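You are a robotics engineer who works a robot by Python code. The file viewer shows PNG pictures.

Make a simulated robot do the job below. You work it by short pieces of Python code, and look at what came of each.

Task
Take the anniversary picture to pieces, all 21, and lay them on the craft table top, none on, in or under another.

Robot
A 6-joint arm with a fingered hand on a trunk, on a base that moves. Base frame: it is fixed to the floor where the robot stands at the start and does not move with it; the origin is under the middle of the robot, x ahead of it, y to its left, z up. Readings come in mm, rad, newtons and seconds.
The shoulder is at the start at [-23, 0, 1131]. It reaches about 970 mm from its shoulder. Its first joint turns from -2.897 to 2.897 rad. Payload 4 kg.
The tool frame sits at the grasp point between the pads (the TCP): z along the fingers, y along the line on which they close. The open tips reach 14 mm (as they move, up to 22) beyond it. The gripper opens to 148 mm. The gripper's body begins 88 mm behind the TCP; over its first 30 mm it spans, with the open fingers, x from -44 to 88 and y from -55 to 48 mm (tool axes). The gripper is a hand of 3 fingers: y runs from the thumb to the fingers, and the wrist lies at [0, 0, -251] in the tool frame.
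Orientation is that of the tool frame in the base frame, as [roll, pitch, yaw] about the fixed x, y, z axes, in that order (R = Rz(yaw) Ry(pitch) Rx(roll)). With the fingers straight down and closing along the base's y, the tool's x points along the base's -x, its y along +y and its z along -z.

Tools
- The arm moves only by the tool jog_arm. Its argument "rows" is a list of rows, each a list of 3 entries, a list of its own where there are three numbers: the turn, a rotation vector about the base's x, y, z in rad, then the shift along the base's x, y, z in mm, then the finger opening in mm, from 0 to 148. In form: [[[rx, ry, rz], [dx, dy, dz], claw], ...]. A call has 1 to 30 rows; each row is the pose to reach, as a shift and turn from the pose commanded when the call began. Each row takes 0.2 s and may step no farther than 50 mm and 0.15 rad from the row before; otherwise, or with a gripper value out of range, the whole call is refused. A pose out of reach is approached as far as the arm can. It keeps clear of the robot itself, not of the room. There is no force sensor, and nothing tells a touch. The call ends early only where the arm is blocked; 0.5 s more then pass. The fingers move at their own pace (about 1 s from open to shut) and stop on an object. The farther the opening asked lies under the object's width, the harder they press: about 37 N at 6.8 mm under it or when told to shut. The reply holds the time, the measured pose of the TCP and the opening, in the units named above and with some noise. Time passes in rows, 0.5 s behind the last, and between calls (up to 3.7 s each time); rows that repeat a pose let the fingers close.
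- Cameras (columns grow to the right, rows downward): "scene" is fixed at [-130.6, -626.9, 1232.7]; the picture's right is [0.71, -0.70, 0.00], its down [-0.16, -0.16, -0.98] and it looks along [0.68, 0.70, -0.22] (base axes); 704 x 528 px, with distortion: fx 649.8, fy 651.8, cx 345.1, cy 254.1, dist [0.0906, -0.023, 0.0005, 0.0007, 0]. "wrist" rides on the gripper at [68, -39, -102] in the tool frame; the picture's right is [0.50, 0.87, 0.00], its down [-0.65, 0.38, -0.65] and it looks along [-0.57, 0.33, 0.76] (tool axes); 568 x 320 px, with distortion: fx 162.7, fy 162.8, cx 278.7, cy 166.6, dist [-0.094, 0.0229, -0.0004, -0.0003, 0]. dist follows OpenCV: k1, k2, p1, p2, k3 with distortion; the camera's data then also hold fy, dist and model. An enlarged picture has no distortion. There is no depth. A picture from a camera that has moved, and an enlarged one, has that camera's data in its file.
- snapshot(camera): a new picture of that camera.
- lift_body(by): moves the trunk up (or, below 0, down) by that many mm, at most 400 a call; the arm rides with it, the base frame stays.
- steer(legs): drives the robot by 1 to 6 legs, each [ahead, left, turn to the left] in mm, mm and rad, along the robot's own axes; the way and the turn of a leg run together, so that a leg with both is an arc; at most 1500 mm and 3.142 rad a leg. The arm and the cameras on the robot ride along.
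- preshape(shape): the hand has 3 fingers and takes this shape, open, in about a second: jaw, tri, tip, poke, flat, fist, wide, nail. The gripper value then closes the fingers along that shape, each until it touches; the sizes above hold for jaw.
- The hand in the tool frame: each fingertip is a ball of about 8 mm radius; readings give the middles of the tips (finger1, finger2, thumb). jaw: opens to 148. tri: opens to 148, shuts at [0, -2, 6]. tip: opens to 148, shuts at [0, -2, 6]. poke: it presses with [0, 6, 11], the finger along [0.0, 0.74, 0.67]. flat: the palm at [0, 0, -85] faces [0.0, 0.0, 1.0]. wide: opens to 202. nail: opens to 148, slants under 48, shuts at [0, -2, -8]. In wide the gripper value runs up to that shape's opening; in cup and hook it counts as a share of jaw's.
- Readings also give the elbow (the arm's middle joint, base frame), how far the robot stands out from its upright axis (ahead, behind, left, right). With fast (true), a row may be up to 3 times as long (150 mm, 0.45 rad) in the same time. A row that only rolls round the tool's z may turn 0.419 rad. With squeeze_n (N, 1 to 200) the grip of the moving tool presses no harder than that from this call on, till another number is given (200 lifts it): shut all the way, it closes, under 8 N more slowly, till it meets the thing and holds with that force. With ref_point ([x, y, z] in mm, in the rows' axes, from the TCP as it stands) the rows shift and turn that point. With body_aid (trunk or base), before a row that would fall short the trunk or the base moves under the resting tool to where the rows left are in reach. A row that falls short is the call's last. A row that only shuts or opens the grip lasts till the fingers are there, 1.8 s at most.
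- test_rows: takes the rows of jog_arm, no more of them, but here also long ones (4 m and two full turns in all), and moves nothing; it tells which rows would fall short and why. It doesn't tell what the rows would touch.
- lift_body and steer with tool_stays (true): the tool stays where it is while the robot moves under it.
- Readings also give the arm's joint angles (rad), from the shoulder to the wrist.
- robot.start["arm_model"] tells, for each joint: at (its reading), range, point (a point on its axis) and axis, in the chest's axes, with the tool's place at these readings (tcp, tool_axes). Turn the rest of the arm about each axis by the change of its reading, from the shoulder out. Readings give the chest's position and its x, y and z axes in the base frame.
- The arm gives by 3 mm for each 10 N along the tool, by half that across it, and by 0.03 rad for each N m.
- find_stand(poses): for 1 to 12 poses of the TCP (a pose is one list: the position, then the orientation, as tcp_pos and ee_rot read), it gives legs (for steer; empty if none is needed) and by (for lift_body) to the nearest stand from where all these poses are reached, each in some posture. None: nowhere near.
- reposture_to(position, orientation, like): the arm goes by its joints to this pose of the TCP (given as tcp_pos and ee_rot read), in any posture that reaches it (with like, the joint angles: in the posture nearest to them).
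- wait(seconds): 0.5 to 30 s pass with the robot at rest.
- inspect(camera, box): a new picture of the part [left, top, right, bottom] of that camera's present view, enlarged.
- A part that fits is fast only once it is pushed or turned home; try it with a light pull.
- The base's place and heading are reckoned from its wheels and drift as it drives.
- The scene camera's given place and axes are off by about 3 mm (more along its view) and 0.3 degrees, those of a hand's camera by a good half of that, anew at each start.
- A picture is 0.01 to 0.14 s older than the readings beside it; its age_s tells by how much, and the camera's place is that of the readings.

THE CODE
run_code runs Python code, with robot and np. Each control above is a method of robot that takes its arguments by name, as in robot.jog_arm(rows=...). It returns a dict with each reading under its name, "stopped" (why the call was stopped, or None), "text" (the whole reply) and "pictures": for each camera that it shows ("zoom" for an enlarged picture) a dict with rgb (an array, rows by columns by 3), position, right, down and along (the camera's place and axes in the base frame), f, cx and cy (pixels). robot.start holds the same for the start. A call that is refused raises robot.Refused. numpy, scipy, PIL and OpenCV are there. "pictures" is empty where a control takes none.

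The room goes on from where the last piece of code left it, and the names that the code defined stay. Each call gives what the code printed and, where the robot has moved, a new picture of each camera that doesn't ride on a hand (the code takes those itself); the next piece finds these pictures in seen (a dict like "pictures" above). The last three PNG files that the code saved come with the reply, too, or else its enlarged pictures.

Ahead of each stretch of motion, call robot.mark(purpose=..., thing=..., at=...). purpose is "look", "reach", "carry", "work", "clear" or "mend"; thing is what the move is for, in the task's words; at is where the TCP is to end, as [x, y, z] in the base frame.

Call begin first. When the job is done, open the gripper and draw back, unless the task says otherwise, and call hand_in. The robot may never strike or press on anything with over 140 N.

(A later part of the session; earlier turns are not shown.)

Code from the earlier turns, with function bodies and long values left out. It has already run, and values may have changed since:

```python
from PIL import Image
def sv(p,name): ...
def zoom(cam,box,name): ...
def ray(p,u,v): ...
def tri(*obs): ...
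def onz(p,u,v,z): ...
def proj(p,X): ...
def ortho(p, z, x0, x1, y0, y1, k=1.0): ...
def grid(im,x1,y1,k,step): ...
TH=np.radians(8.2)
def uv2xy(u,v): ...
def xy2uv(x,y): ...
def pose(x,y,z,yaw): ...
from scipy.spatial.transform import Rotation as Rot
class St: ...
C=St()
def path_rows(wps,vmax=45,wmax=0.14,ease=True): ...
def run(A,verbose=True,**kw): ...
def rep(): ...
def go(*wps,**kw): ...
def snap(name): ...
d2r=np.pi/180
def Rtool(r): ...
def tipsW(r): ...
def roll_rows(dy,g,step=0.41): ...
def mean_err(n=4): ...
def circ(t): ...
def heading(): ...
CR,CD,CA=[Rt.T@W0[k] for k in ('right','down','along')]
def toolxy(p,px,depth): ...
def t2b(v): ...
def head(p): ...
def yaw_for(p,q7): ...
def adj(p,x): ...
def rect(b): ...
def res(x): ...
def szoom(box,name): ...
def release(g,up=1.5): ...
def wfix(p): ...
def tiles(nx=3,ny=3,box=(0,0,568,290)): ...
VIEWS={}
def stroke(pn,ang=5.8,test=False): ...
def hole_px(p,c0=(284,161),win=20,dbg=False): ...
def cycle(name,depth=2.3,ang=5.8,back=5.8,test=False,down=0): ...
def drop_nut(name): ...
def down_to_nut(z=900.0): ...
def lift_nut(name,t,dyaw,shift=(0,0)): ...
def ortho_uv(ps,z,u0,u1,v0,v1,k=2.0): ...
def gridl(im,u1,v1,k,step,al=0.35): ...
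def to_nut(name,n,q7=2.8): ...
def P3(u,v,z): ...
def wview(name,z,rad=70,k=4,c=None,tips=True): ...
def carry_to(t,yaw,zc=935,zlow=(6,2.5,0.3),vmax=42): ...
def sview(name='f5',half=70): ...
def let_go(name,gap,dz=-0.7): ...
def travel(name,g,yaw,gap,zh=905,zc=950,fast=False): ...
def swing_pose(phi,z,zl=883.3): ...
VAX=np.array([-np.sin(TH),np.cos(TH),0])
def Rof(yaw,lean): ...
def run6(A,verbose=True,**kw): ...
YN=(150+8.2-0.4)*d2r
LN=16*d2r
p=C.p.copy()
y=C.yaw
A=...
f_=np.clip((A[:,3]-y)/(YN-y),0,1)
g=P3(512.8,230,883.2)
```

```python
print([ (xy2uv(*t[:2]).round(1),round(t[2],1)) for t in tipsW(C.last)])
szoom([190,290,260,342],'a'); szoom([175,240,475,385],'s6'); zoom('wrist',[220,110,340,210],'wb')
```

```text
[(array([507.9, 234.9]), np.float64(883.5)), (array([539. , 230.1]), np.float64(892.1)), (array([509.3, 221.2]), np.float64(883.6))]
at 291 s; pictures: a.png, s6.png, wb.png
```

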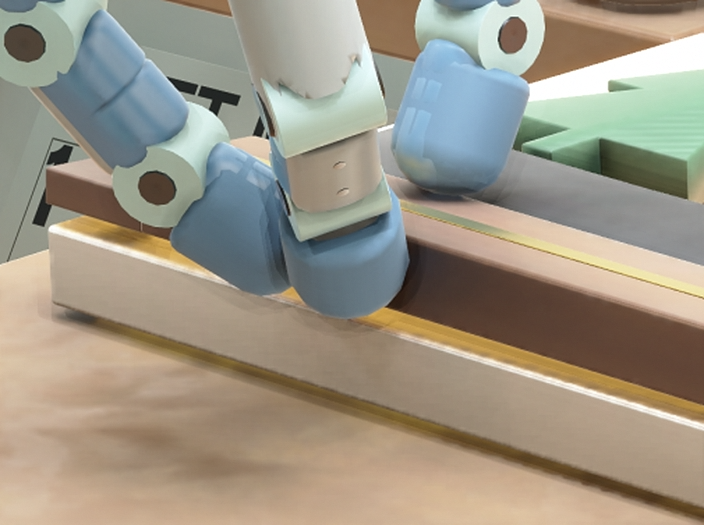

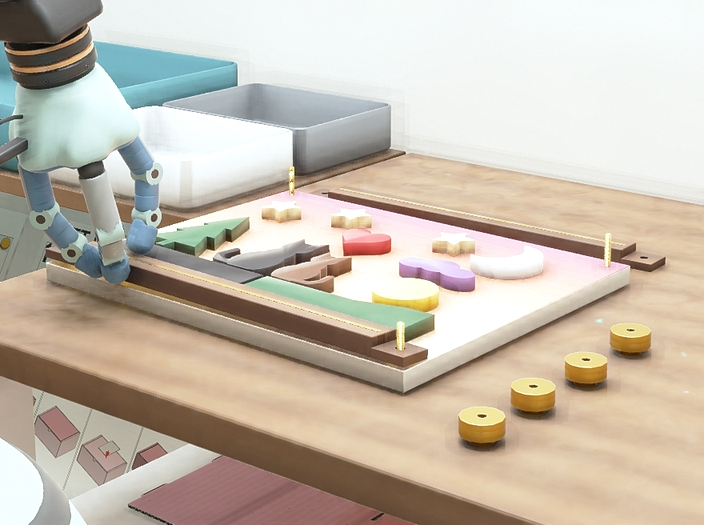

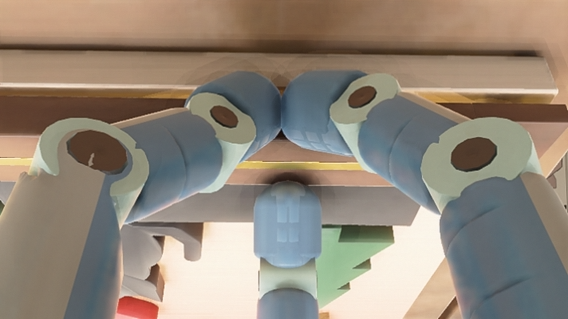

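```python
CAMOFF=np.array([2.2,1.25,2.0])
def wfix(p):
    q=dict(p); B=np.c_[p['right'],p['down'],p['along']]; T=np.c_[CR,CD,CA]; R=B@np.linalg.inv(T)
    q['position']=np.array(p['position'])-R@CAMOFF; q['R']=R; return q
ZB,ZP,ZR,ZT=869.5,879.5,883.5,852.7
robot.mark(purpose='mend',thing='near rail',at=P3(522,281,884).tolist())
run6([[g[0],g[1],888,YN,0,LN],[g[0],g[1],886,YN,0,LN],[g[0],g[1],886,YN,54,LN]],verbose=False)
h=P3(520,278,914); L2=5*d2r; Y2=YN-1.0*d2r
run6([[g[0],g[1],893,YN,54,LN],[g[0],g[1],907,YN,54,LN*0.9],[*(0.6*g+0.4*h)[:2],917,YN,54,LN*0.7],[*(0.15*g+0.85*h)[:2],917,Y2,54,LN*0.45],[*h,Y2,54,L2]])
```

```text
t 293.3 cmd [475.  349.3 914. ] err [-0.5  0.1 -0.2] rot [-0.     0.002  0.003] gap 54.0 54.3 tips [[29.5, 18.0, 6.3], [-29.8, 17.8, 6.0], [-0.5, -35.0, 5.5]] q [-0.679, 0.426, 0.0, 2.058, -0.278, 0.51, -0.113]
at 293 s; pictures: scene
```

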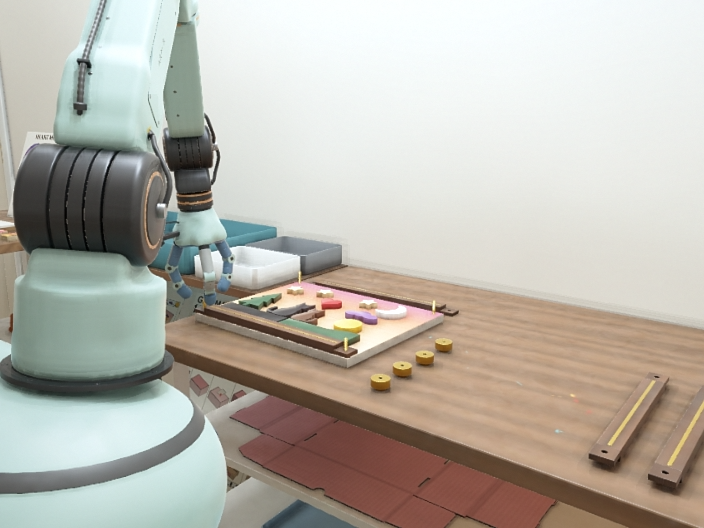

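```python
wview('a',ZB+7,rad=50,k=6); wview('b',ZP,rad=50,k=6); VIEWS['N2']=tiles(4,4); szoom([175,240,475,385],'s6')
```

```text
at 293 s; pictures: a.png, b.png, s6.png
```

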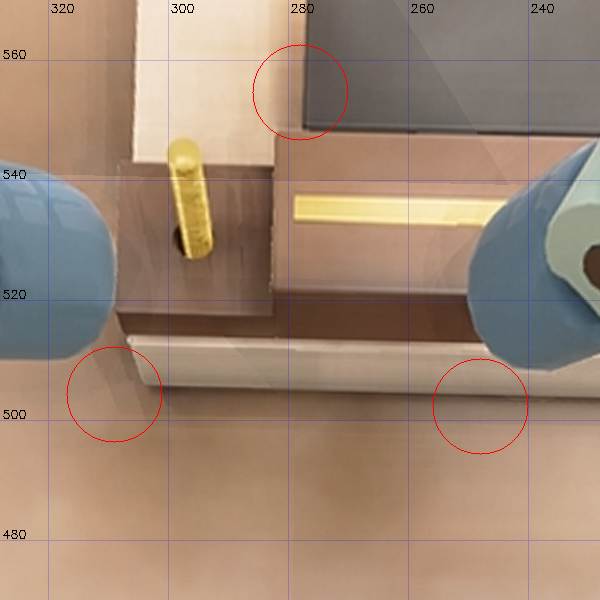

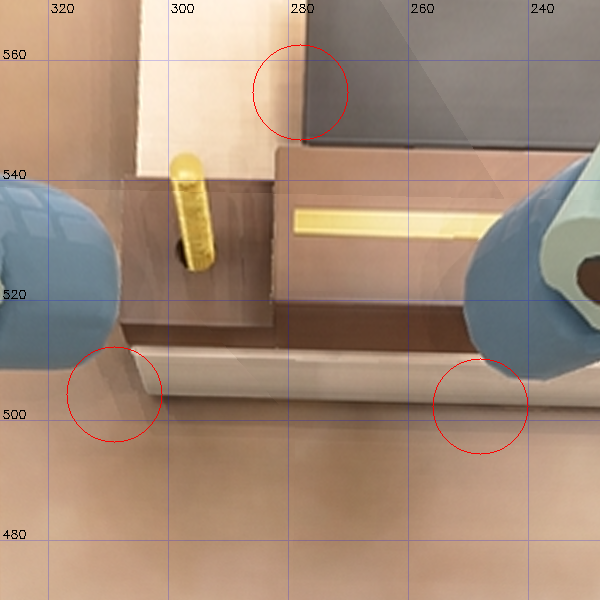

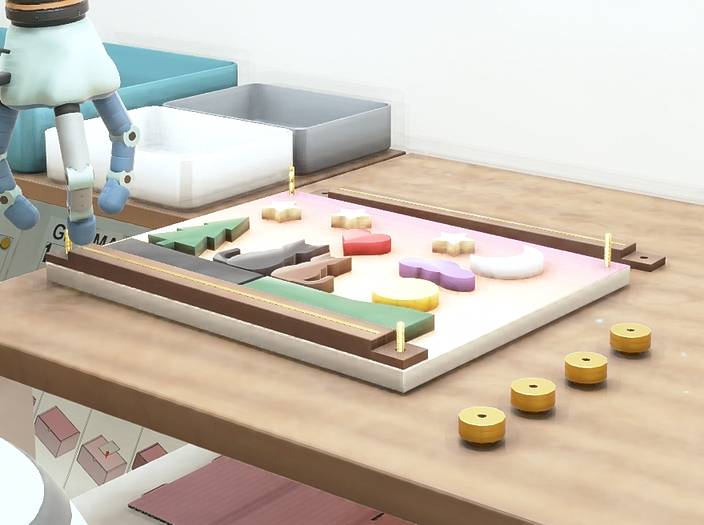

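```python
g=P3(523.4,287,882.4)
robot.mark(purpose='reach',thing='near rail',at=g.tolist())
run6([[*(0.3*h+0.7*g)[:2],908,Y2,54,L2]]+[[g[0],g[1],z,Y2,54,L2] for z in (899,891,885,882.4)])
zoom('wrist',[200,90,360,200],'wa')
assert C.last['tcp_pos'][2]-C.p[2]<1.5
run6([[*g,Y2,0,L2]],squeeze_n=4)
print([ (xy2uv(*t[:2]).round(1),round(t[2],1)) for t in tipsW(C.last)])
zoom('wrist',[200,90,360,200],'wb'); szoom([178,282,248,334],'s5')
```

```text
t 294.6 cmd [477.1 358.7 882.4] err [ 0.3 -0.3  0.1] rot [-0.     0.002  0.004] gap 54.0 54.3 tips [[29.5, 18.0, 6.3], [-29.8, 17.8, 6.0], [-0.5, -35.0, 5.5]] q [-0.684, 0.51, 0.0, 2.033, -0.311, 0.452, -0.072]
t 295.7 cmd [477.1 358.7 882.4] err [-0.2 -0.7 -1. ] rot [-0.002  0.003 -0.001] gap 0.0 31.1 tips [[24.4, 14.1, 5.9], [-21.3, 12.9, 5.6], [-0.1, -25.1, 6.0]] q [-0.684, 0.508, 0.0, 2.037, -0.311, 0.452, -0.068]
[(array([510.2, 311.1]), np.float64(874.3)), (array([548.4, 286.2]), np.float64(877.9)), (array([510.6, 264.8]), np.float64(874.4))]
at 296 s; pictures: scene, wa.png, wb.png, s5.png
```

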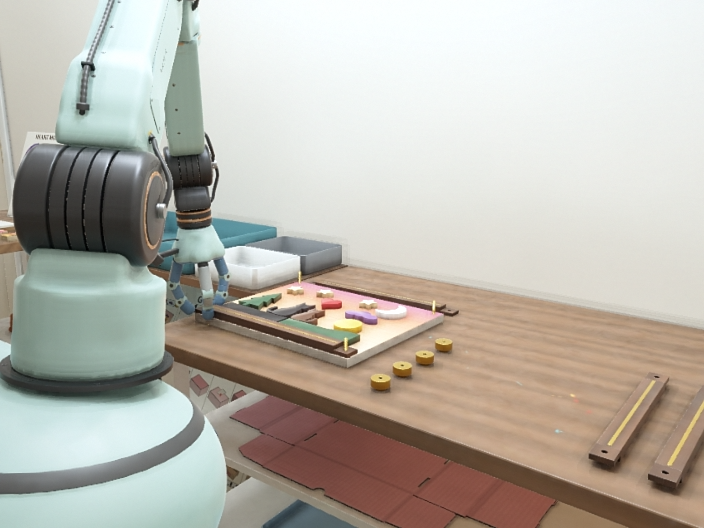

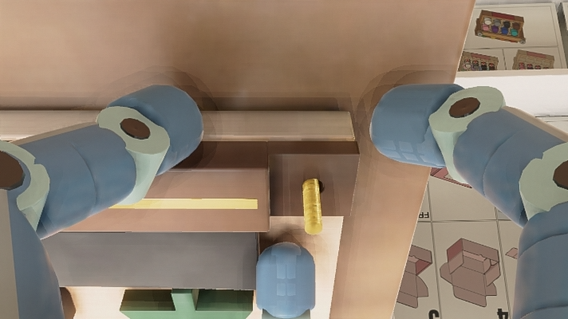

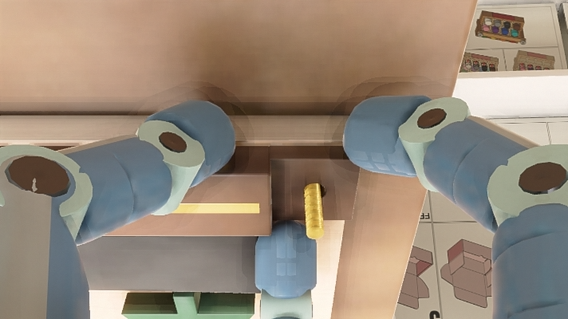

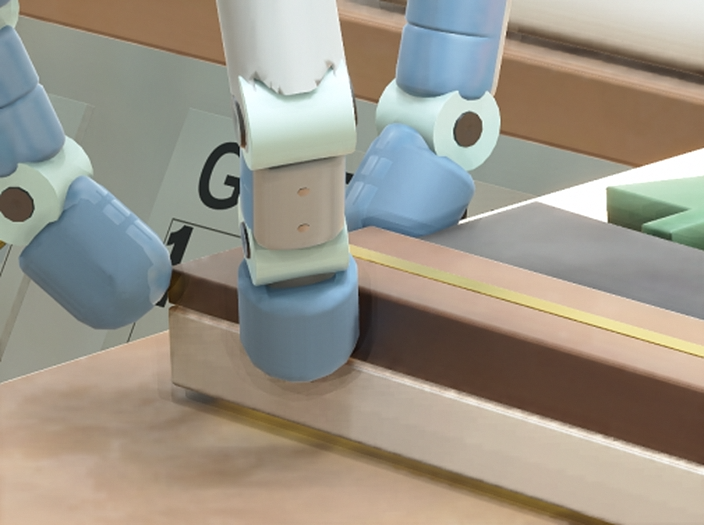

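```python
robot.mark(purpose='carry',thing='near rail',at=P3(465,283,870).tolist())
run6([[g[0],g[1],g[2]+k,Y2,0,L2] for k in (1.5,4,8,12)])
zoom('wrist',[200,90,360,200],'wb'); szoom([178,282,248,334],'s5')
```

```text
t 297.0 cmd [477.1 358.7 894.4] err [-0.9 -0.5 -1.1] rot [-0.     0.004 -0.   ] gap 0.0 16.6 tips [[22.7, 13.2, 5.9], [-21.7, 14.3, 6.8], [0.5, -10.5, 8.3]] q [-0.686, 0.482, 0.0, 2.035, -0.293, 0.478, -0.084]
at 297 s; pictures: scene, wb.png, s5.png
```

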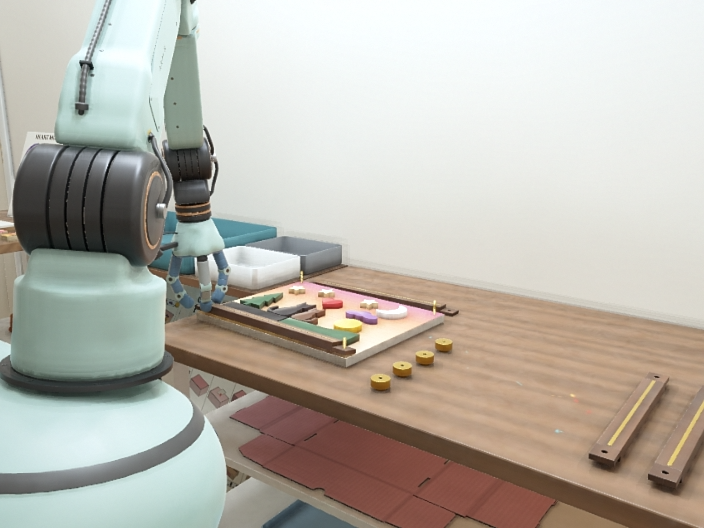

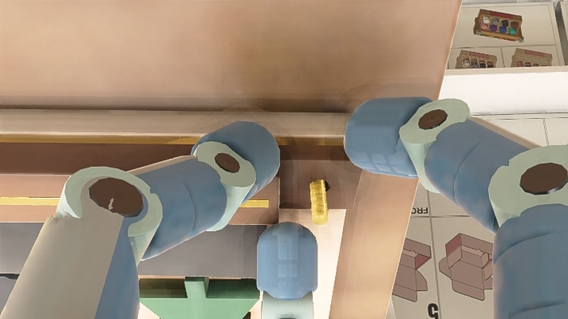

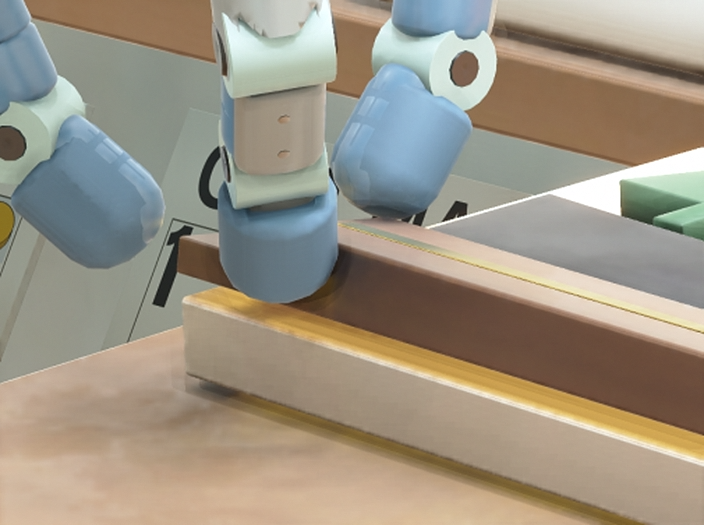

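```python
robot.mark(purpose='mend',thing='near rail',at=P3(534,306,883).tolist())
run6([[g[0],g[1],z,Y2,0,L2] for z in (890,886.5)]+[[g[0],g[1],886.5,Y2,56,L2]])
```

```text
t 298.4 cmd [477.1 358.7 886.5] err [ 0.8 -0.1 -1.5] rot [-0.001  0.003  0.001] gap 56.0 58.5 tips [[30.3, 17.4, 5.1], [-31.3, 18.3, 5.4], [0.2, -36.4, 5.0]] q [-0.684, 0.501, 0.0, 2.033, -0.305, 0.461, -0.075]
at 298 s; pictures: scene
```

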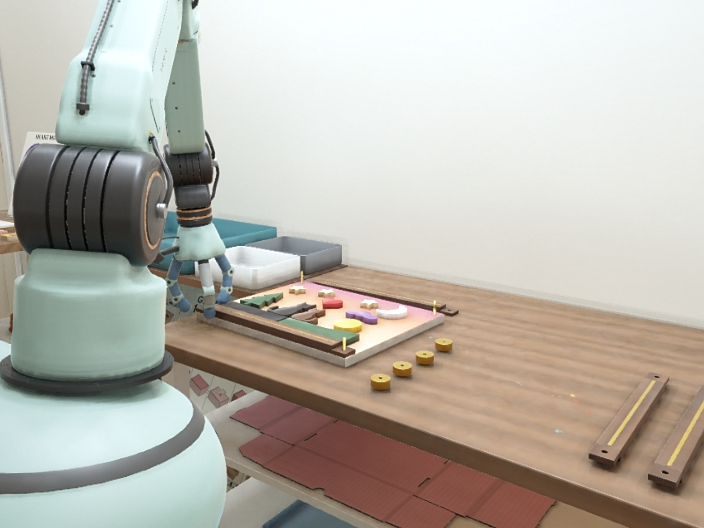

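```python
wview('a',ZB+7,rad=50,k=6); szoom([175,240,475,385],'s6'); zoom('wrist',[200,90,360,200],'wb')
```

```text
at 298 s; pictures: a.png, s6.png, wb.png
```

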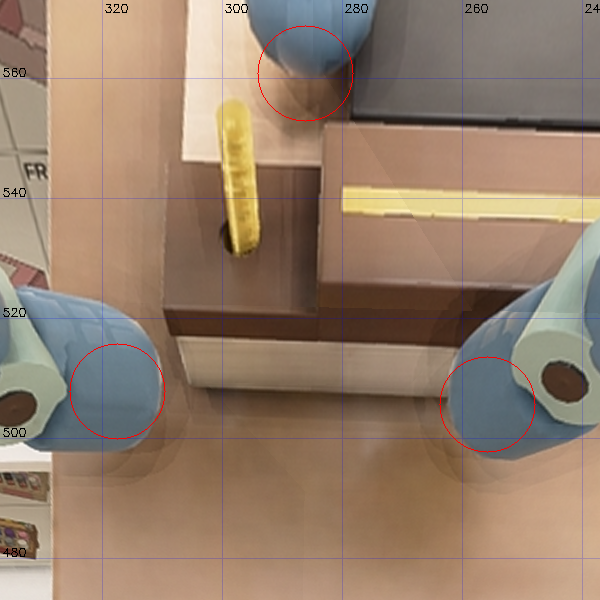

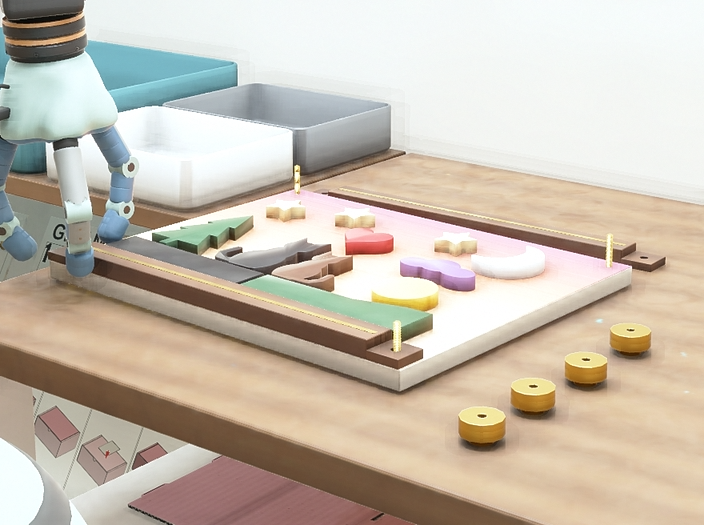

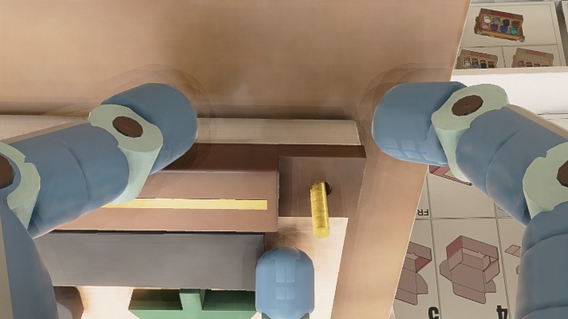

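```python
g0=C.p.copy(); g=P3(533.8,304,882.2); Y3=(150+8.2-2.2-30)*d2r; L3=3.5*d2r
A=[]
for f_ in (0.12,0.35,0.6,0.82,1.0):
    A.append([*(g0+(g-g0)*f_)[:2],886.5,Y2+(Y3-Y2)*f_,56-12*f_,L2+(L3-L2)*f_])
A+=[[g[0],g[1],884,Y3,40,L3],[*g,Y3,40,L3]]
run6(A)
zoom('wrist',[200,90,360,200],'wa')
run6([[*g,Y3,0,L3]]+[[*g,Y3,0,L3]]*3,squeeze_n=6)
print([ (xy2uv(*t[:2]).round(1),round(t[2],1)) for t in tipsW(C.last)])
zoom('wrist',[200,90,360,200],'wb'); szoom([178,282,248,334],'s5')
```

```text
t 300.1 cmd [485.  377.  882.2] err [ 1.1  0.1 -0.5] rot [0.    0.001 0.001] gap 40.0 40.6 tips [[21.3, 13.4, 5.2], [-23.1, 13.2, 4.8], [-0.7, -28.2, 5.0]] q [-0.689, 0.546, 0.0, 1.95, -0.243, 0.515, 0.407]
t 302.0 cmd [485.  377.  882.2] err [ 1.   0.3 -0.1] rot [-0.     0.001  0.003] gap 0.0 25.4 tips [[9.9, 5.9, 5.4], [-16.8, 9.6, 5.3], [-0.2, -23.6, 6.3]] q [-0.689, 0.546, 0.0, 1.95, -0.243, 0.515, 0.407]
[(array([535.7, 315.6]), np.float64(876.7)), (array([551.5, 293.8]), np.float64(877.8)), (array([514.5, 292.9]), np.float64(874.6))]
at 302 s; pictures: scene, wa.png, wb.png, s5.png
```

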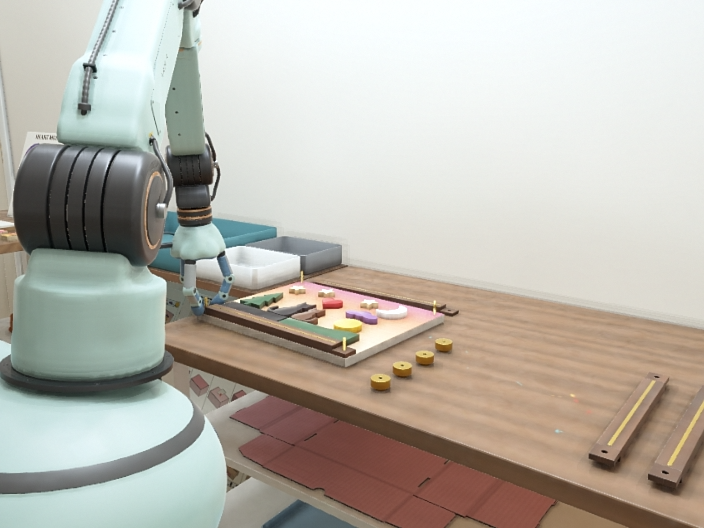

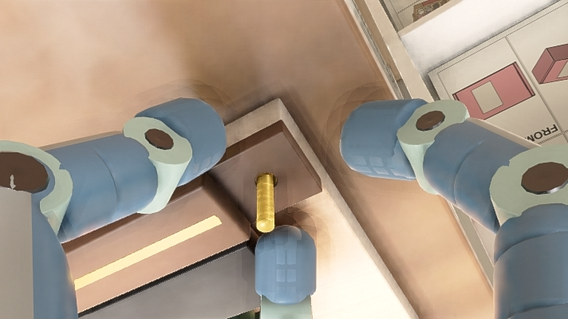

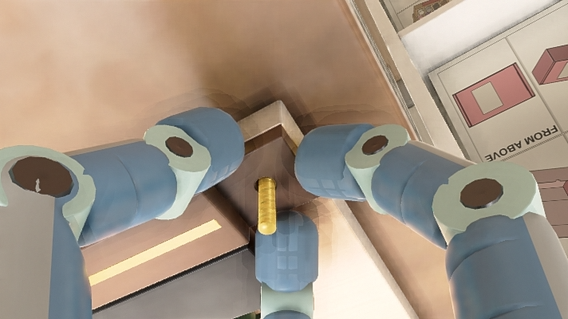

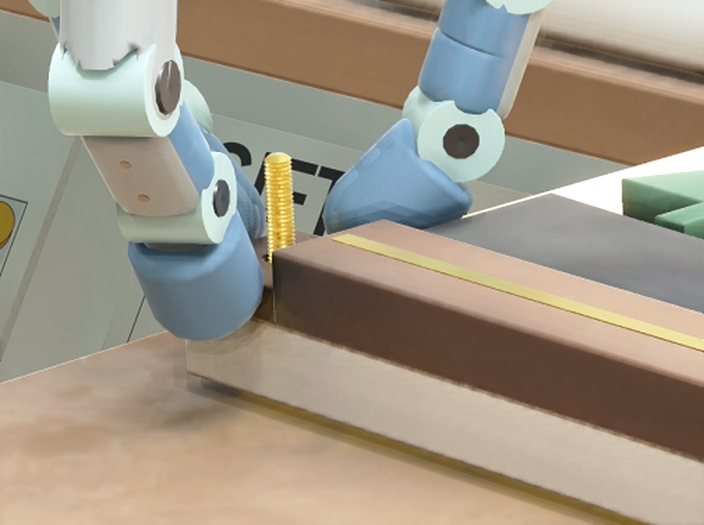

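```python
robot.mark(purpose='carry',thing='near rail',at=P3(470,298,870).tolist())
run6([[g[0],g[1],g[2]+k,Y3,0,L3] for k in (1,3,5.5,8)])
print([ (xy2uv(*t[:2]).round(1),round(t[2],1)) for t in tipsW(C.last)])
zoom('wrist',[200,90,360,200],'wb'); szoom([178,282,248,334],'s5')
```

```text
t 303.3 cmd [485.  377.  890.2] err [0.6 0.3 0.1] rot [-0.     0.001  0.003] gap 0.0 21.9 tips [[5.3, 3.8, 2.7], [-13.9, 8.7, 5.1], [0.4, -18.7, 4.1]] q [-0.691, 0.529, 0.0, 1.948, -0.236, 0.532, 0.398]
[(array([535.5, 310.6]), np.float64(887.7)), (array([548.9, 296. ]), np.float64(886.1)), (array([518. , 295.8]), np.float64(885.2))]
at 303 s; pictures: scene, wb.png, s5.png
```

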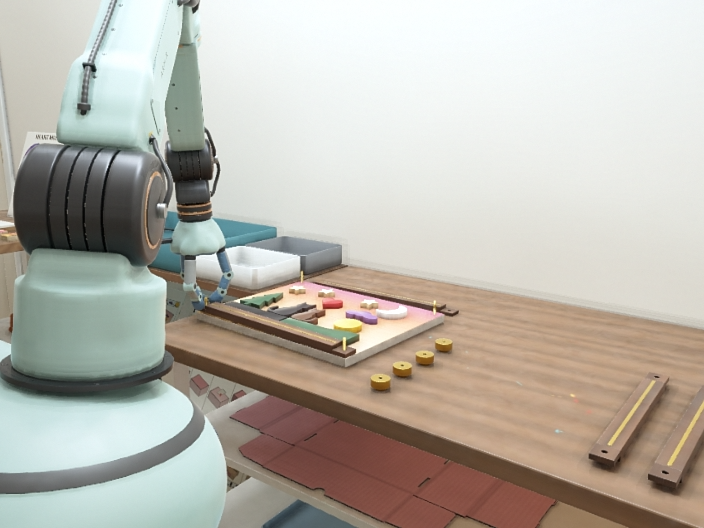

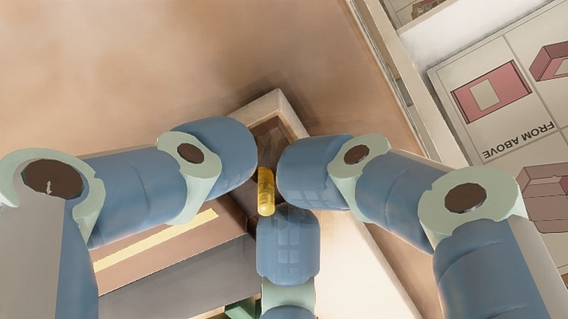

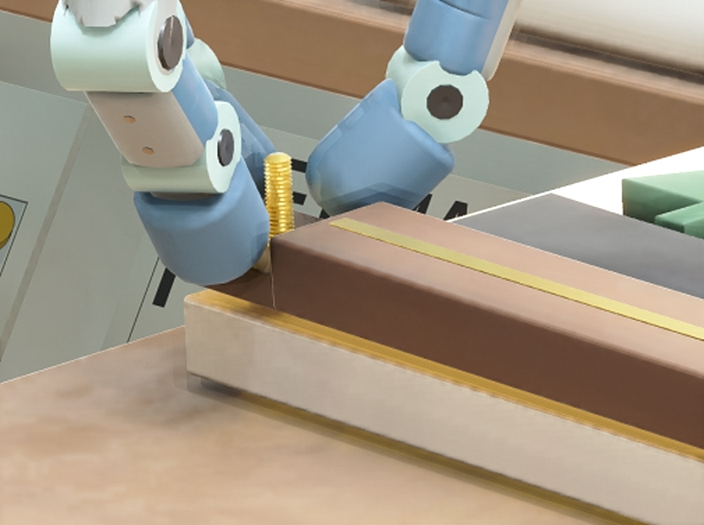

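```python
robot.mark(purpose='mend',thing='near rail',at=[g[0],g[1],915])
run6([[g[0],g[1],887,Y3,0,L3],[g[0],g[1],887,Y3,42,L3]],verbose=False)
run6([[g[0],g[1],895,Y3,42,L3],[g[0],g[1],912,Y3,44,L3*0.5],[g[0],g[1],925,Y3,46,0]])
r=robot.preshape(shape='nail'); print(r['text']); C.last=r; C.g=148
run6([[*C.p,Y3,40,0]])
szoom([175,250,255,310],'a'); zoom('wrist',[200,90,360,200],'wb')
```

```text
t 305.5 cmd [485. 377. 925.] err [-0.8  0.6 -1.1] rot [ 0.004 -0.     0.002] gap 46.0 45.9 tips [[26.8, 15.2, 5.7], [-27.0, 15.8, 5.9], [-0.4, -30.3, 5.8]] q [-0.679, 0.476, 0.0, 1.906, -0.127, 0.663, 0.286]
clock: 306.4
tcp_pos: [484.3, 377.7, 923.9]
ee_rot: [3.139, -0.003, 2.201]
finger_gap: 147.5
shape: nail
fingertips: [[70.4, 39.9, 7.3], [-69.3, 41.1, 7.7], [0.1, -81.8, 6.6]]
joint angles: [-0.677, 0.476, 0.0, 1.904, -0.126, 0.663, 0.286]
elbow: [333.5, 187.2, 1423.4]
trunk travel left (down, up): [-280.0, 37.0]
robot x, y, heading: [178.6, 32.7, 0.141]
stands out: [434.0, 274.0, 386.0, 260.0]
chest position: [125.7, 25.9, 1134.8]
chest axes: [[0.9818, 0.1419, -0.1265], [-0.143, 0.9897, 0.0], [0.1252, 0.0181, 0.992]]
t 309.2 cmd [485. 377. 925.] err [-0.7  0.7 -1.2] rot [ 0.004 -0.     0.002] gap 40.0 39.2 tips [[24.6, 14.3, -8.3], [-23.9, 13.6, -8.2], [0.9, -27.9, -8.3]] q [-0.677, 0.476, 0.0, 1.904, -0.126, 0.663, 0.286]
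at 309 s; pictures: scene, a.png, wb.png
```

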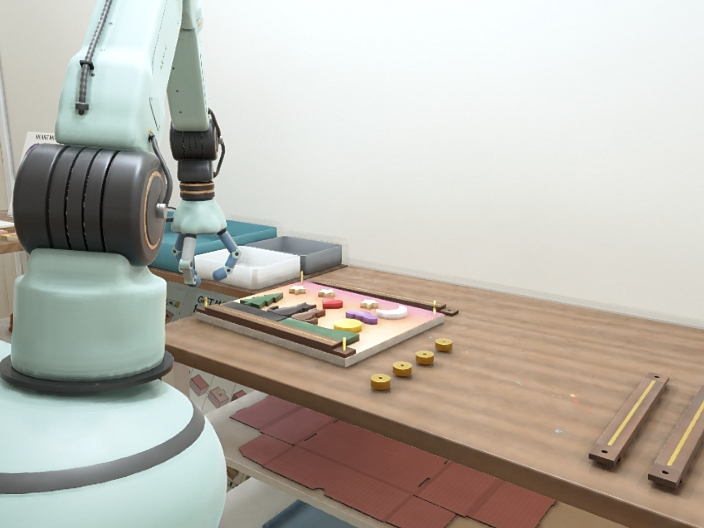

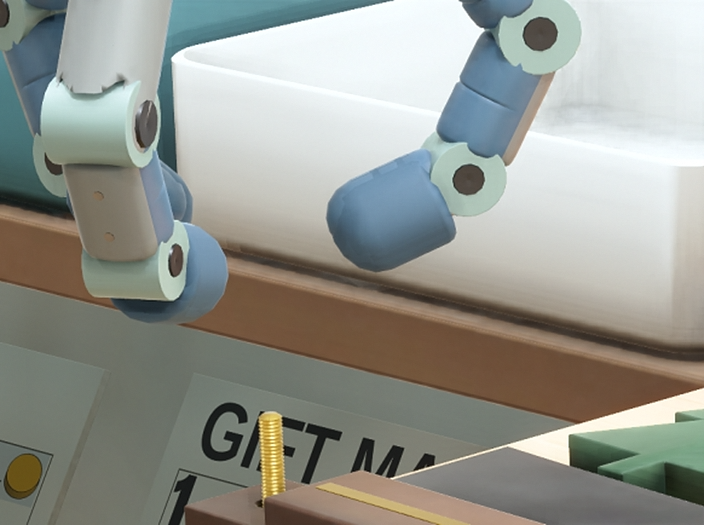

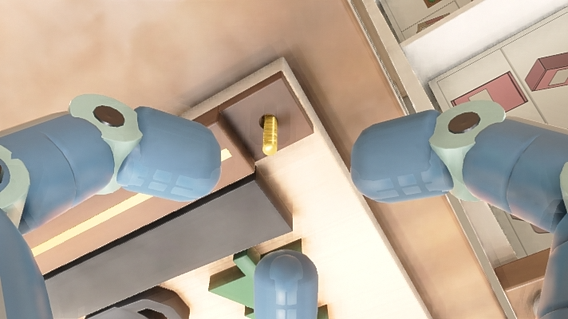

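```python
wview('a',ZB+7,rad=60,k=5); VIEWS['N3']=tiles(4,4)
Image.fromarray(gridl(ortho_uv(VIEWS['N3'],ZP,490,820,-70,330,2.5),820,330,2.5,50)).save('b.png')
```

```text
at 309 s; pictures: a.png, b.png
```

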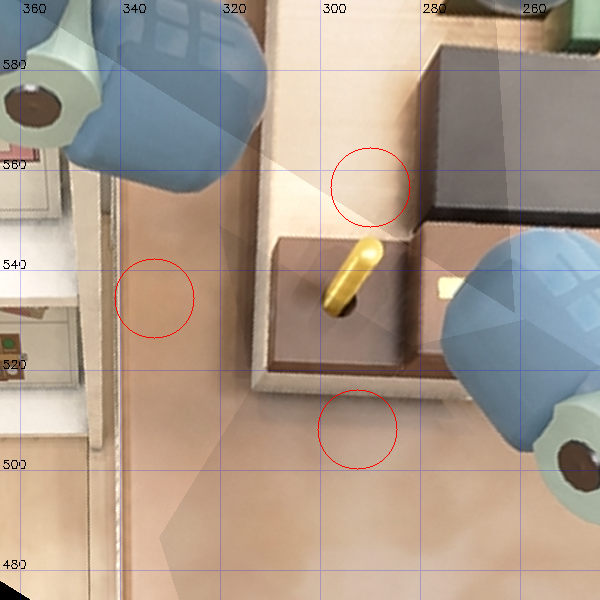

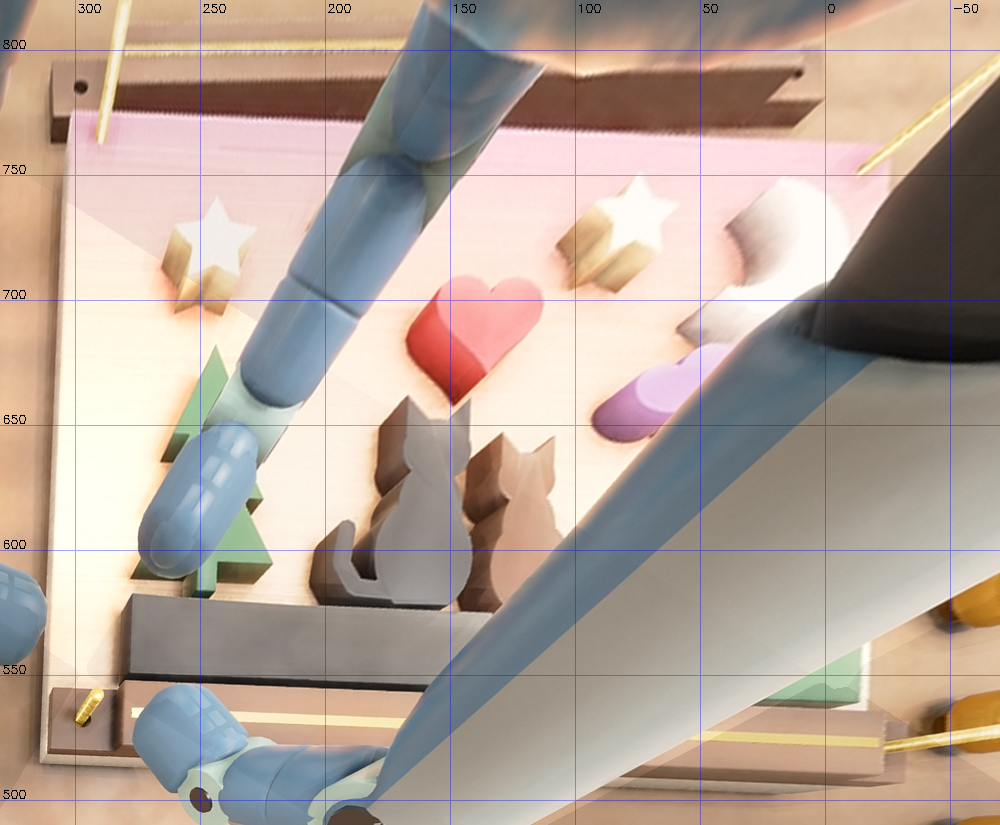

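```python
g=P3(531.2,303.8,872); Y4=(150+8.2-19.2)*d2r
robot.mark(purpose='reach',thing='near rail',at=g.tolist())
run6([[*(0.4*C.p+0.6*g)[:2],912,Y3+0.6*(Y4-Y3),44,0],[g[0],g[1],894,Y4,44,0],[g[0],g[1],881,Y4,44,0],[g[0],g[1],875,Y4,44,0],[g[0],g[1],872,Y4,44,0]])
print([ (xy2uv(*t[:2]).round(1),round(t[2],1)) for t in tipsW(C.last)])
zoom('wrist',[200,90,360,200],'wb'); szoom([178,282,248,334],'s5')
```

```text
t 310.5 cmd [482.4 376.5 872. ] err [-0.6 -1.5 -0.2] rot [0.004 0.001 0.004] gap 44.0 42.3 tips [[25.7, 14.6, -7.6], [-26.6, 15.2, -8.4], [-0.2, -29.7, -8.6]] q [-0.67, 0.579, 0.0, 1.92, -0.147, 0.546, 0.077]
[(array([524.5, 331.4]), np.float64(879.5)), (array([559.3, 292.3]), np.float64(880.2)), (array([508.1, 282.8]), np.float64(880.3))]
at 311 s; pictures: scene, wb.png, s5.png
```

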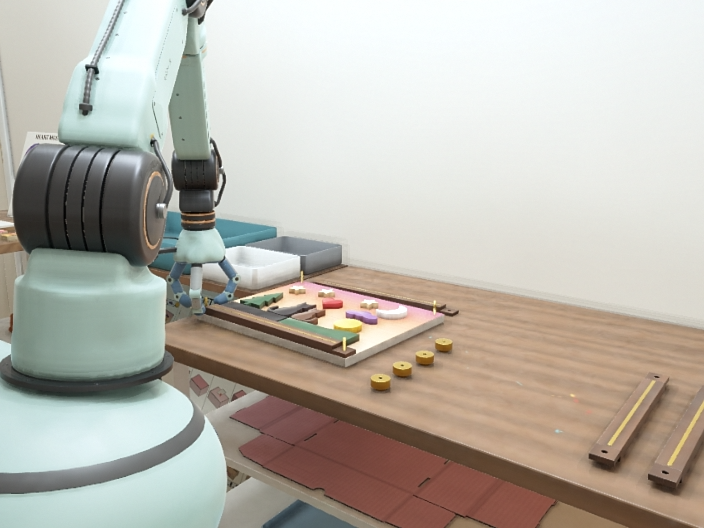

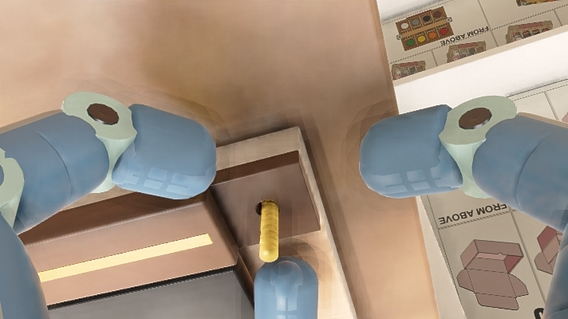

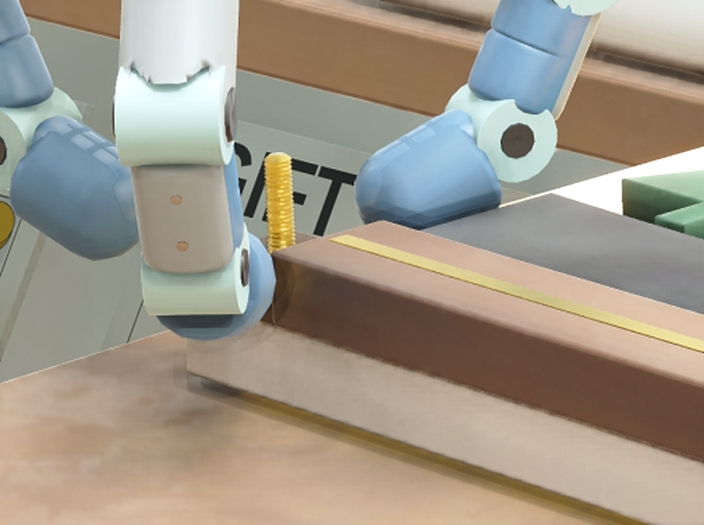

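```python
g=P3(531.6,305,869.5)
run6([[g[0],g[1],870.5,Y4,44,0],[*g,Y4,44,0]])
szoom([178,282,248,334],'s4')
run6([[*g,Y4,0,0]]*3,squeeze_n=5)
print([ (xy2uv(*t[:2]).round(1),round(t[2],1)) for t in tipsW(C.last)])
zoom('wrist',[200,90,360,200],'wb'); szoom([178,282,248,334],'s5')
```

```text
t 311.2 cmd [482.7 377.7 869.5] err [-1.4 -0.  -0.5] rot [0.003 0.    0.002] gap 44.0 42.3 tips [[25.7, 14.6, -7.6], [-26.6, 15.2, -8.4], [-0.2, -29.7, -8.6]] q [-0.672, 0.586, 0.0, 1.916, -0.148, 0.543, 0.08]
t 312.9 cmd [482.7 377.7 869.5] err [0.1 0.7 0.1] rot [0.003 0.    0.002] gap 0.0 22.2 tips [[8.5, 4.4, -8.0], [-20.0, 12.1, -8.4], [-0.2, -22.9, -7.2]] q [-0.672, 0.586, 0.0, 1.915, -0.148, 0.543, 0.08]
[(array([529.6, 315. ]), np.float64(877.6)), (array([554.1, 298.5]), np.float64(878.0)), (array([514.7, 290.5]), np.float64(876.8))]
at 313 s; pictures: scene, s4.png, wb.png, s5.png
```

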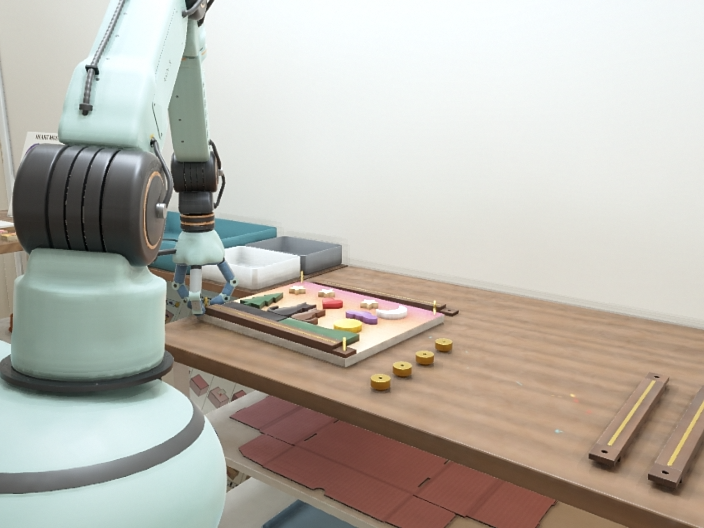

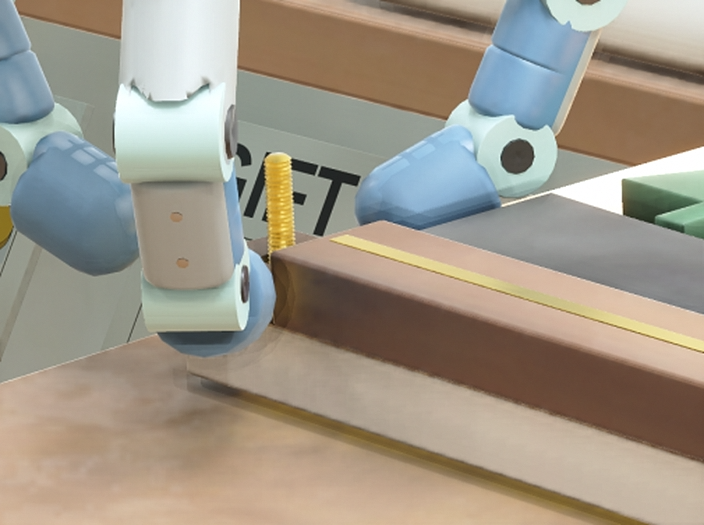

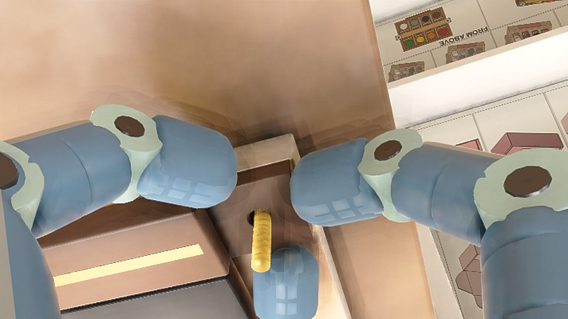

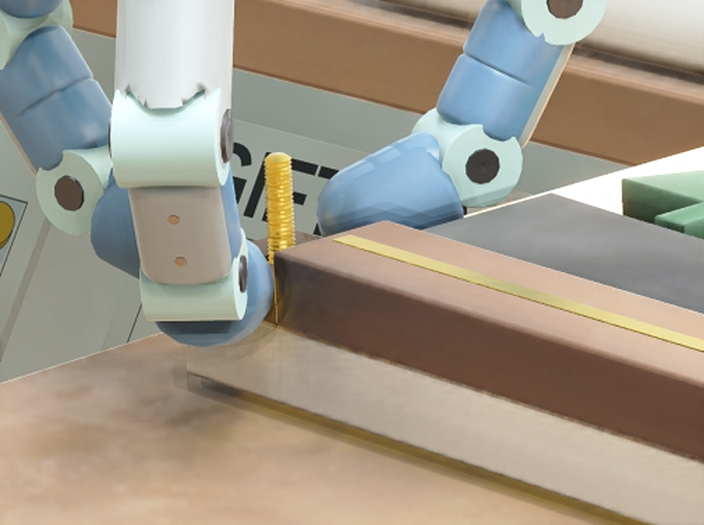

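```python
robot.mark(purpose='carry',thing='near rail',at=P3(470,298,858).tolist())
run6([[g[0],g[1],g[2]+k,Y4,0,0] for k in (2,5,8)])
print([ (xy2uv(*t[:2]).round(1),round(t[2],1)) for t in tipsW(C.last)])
zoom('wrist',[200,90,360,200],'wb'); szoom([178,282,248,334],'s5')
```

```text
t 314.0 cmd [482.7 377.7 877.5] err [-0.2 -0.3 -0.8] rot [ 0.003  0.004 -0.001] gap 0.0 21.3 tips [[8.5, 4.4, -8.0], [-20.0, 12.1, -8.4], [0.2, -22.0, -8.4]] q [-0.672, 0.571, 0.0, 1.913, -0.143, 0.56, 0.077]
[(array([529.2, 314. ]), np.float64(884.7)), (array([553.6, 297.4]), np.float64(885.0)), (array([514.6, 290.5]), np.float64(885.1))]
at 314 s; pictures: scene, wb.png, s5.png
```

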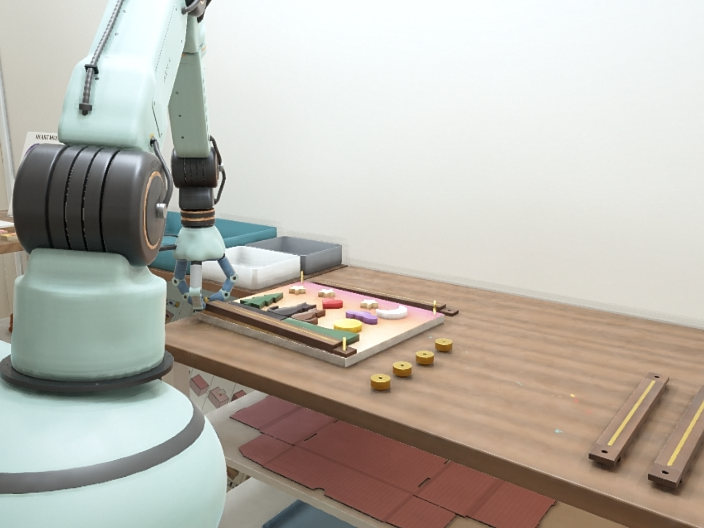

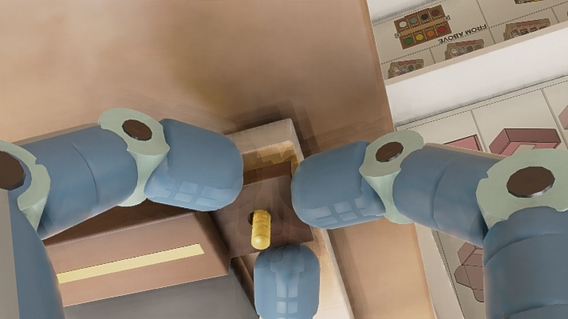

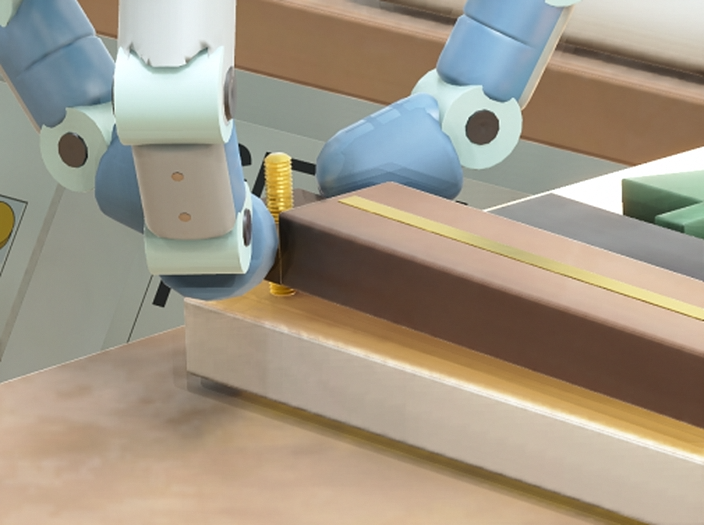

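```python
C.R=Rof(C.yaw,0)
def runR(L,verbose=True,**kw):
    """L: list of (p, Rotation, gap)"""
    rows=[[[float(x) for x in (R*C.R.inv()).as_rotvec()],[float(x) for x in np.array(p)-C.p],float(gp)] for p,R,gp in L]
    r=robot.jog_arm(rows=rows,**kw); C.p=np.array(L[-1][0],float); C.R=L[-1][1]; C.g=L[-1][2]; C.last=r
    if r['stopped']: print('STOPPED',r['text']); raise RuntimeError
    if verbose:
        e=(Rot.from_euler('xyz',r['ee_rot'])*C.R.inv()).as_rotvec()
        print('t',r['clock'],'cmd',C.p.round(1),'err',(np.array(r['tcp_pos'])-C.p).round(1),'rot',e.round(3),'gap',C.g,r['finger_gap'],'tips',r['fingertips'],'q',r['joint angles'])
G0,RG=g.copy(),Rof(Y4,0); SR=P3(521,-33.3,ZB+3.5)
nb=np.array([np.cos(TH-2.2*d2r),np.sin(TH-2.2*d2r),0]); ab=np.array([-nb[1],nb[0],0])
def rail_pose(psi,phi):
    piv=SR if psi>=0 else SR+ab*110
    R1=Rot.from_rotvec(nb*psi*d2r); p=piv+R1.apply(G0-piv)
    R2=Rot.from_rotvec([0,0,phi*d2r]); p=SR+R2.apply(p-SR)
    return (p,R2*R1*RG,0)
runR([rail_pose(a,0) for a in (1.9,2.7,3.6,4.5,5.3,5.8)])
zoom('wrist',[200,90,360,200],'wb'); szoom([178,272,258,332],'s5')
```

```text
t 315.7 cmd [482.8 376.3 903.7] err [0.8 0.4 0.7] rot [-0.006 -0.001  0.001] gap 0 20.6 tips [[7.8, 6.0, -7.9], [-20.0, 12.1, -8.4], [0.2, -22.0, -8.4]] q [-0.637, 0.489, 0.0, 1.967, 0.002, 0.524, -0.084]
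at 316 s; pictures: scene, wb.png, s5.png
```

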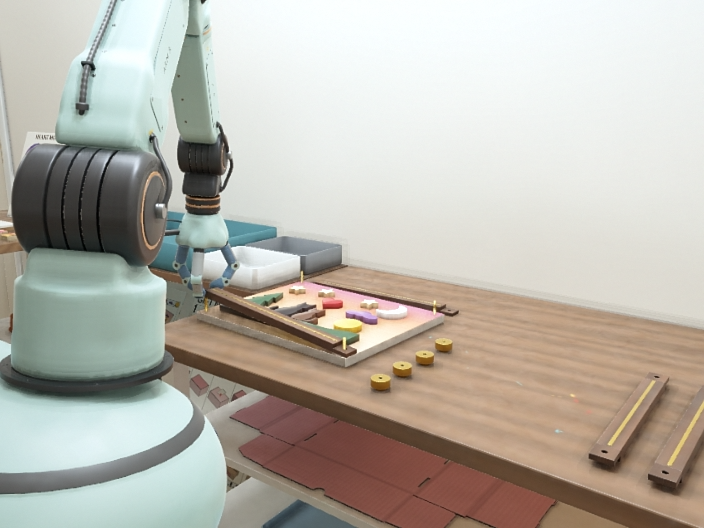

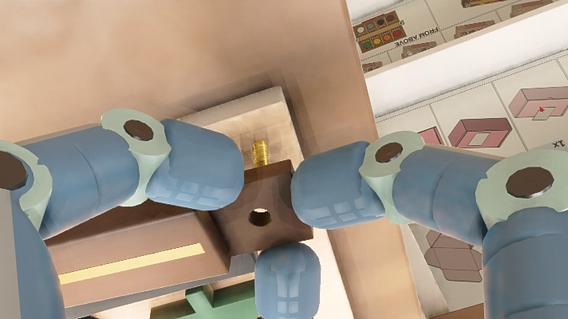

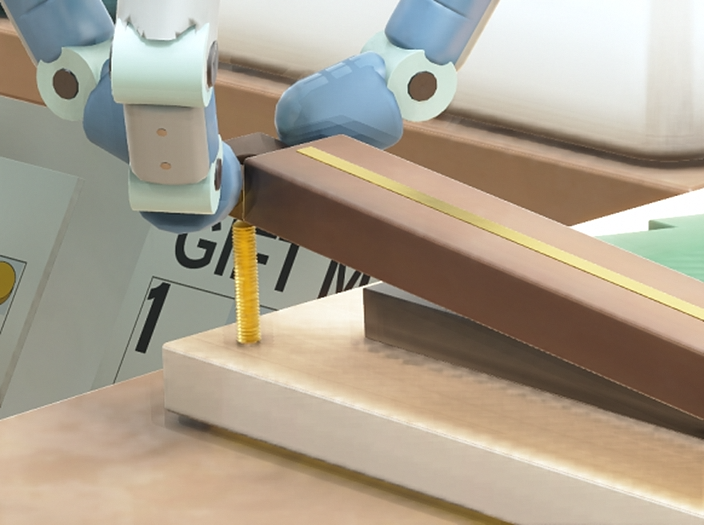

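```python
L=[rail_pose(a,b) for a,b in [(6.1,1),(6.2,3.5),(6.2,7),(6.0,10.5),(5,13),(3.2,13.4),(1.2,13.4),(0,13.4),(-1.8,13.4),(-3.2,13.4),(-3.9,13.4)]]
print(xy2uv(*L[-1][0][:2]),L[-1][0][2])
runR(L)
zoom('wrist',[170,70,390,220],'wb'); szoom([160,265,380,385],'s5')
```

```text
[453.06010524 297.49411911] 853.9694979890056
t 318.2 cmd [406.  359.1 854. ] err [-1.2 -0.4 -0.2] rot [ 0.002 -0.002 -0.002] gap 0 20.4 tips [[8.2, 5.0, -8.8], [-20.0, 12.1, -8.4], [0.2, -22.0, -8.4]] q [-0.805, 0.553, 0.0, 2.101, -0.335, 0.459, 0.164]
at 318 s; pictures: scene, wb.png, s5.png
```

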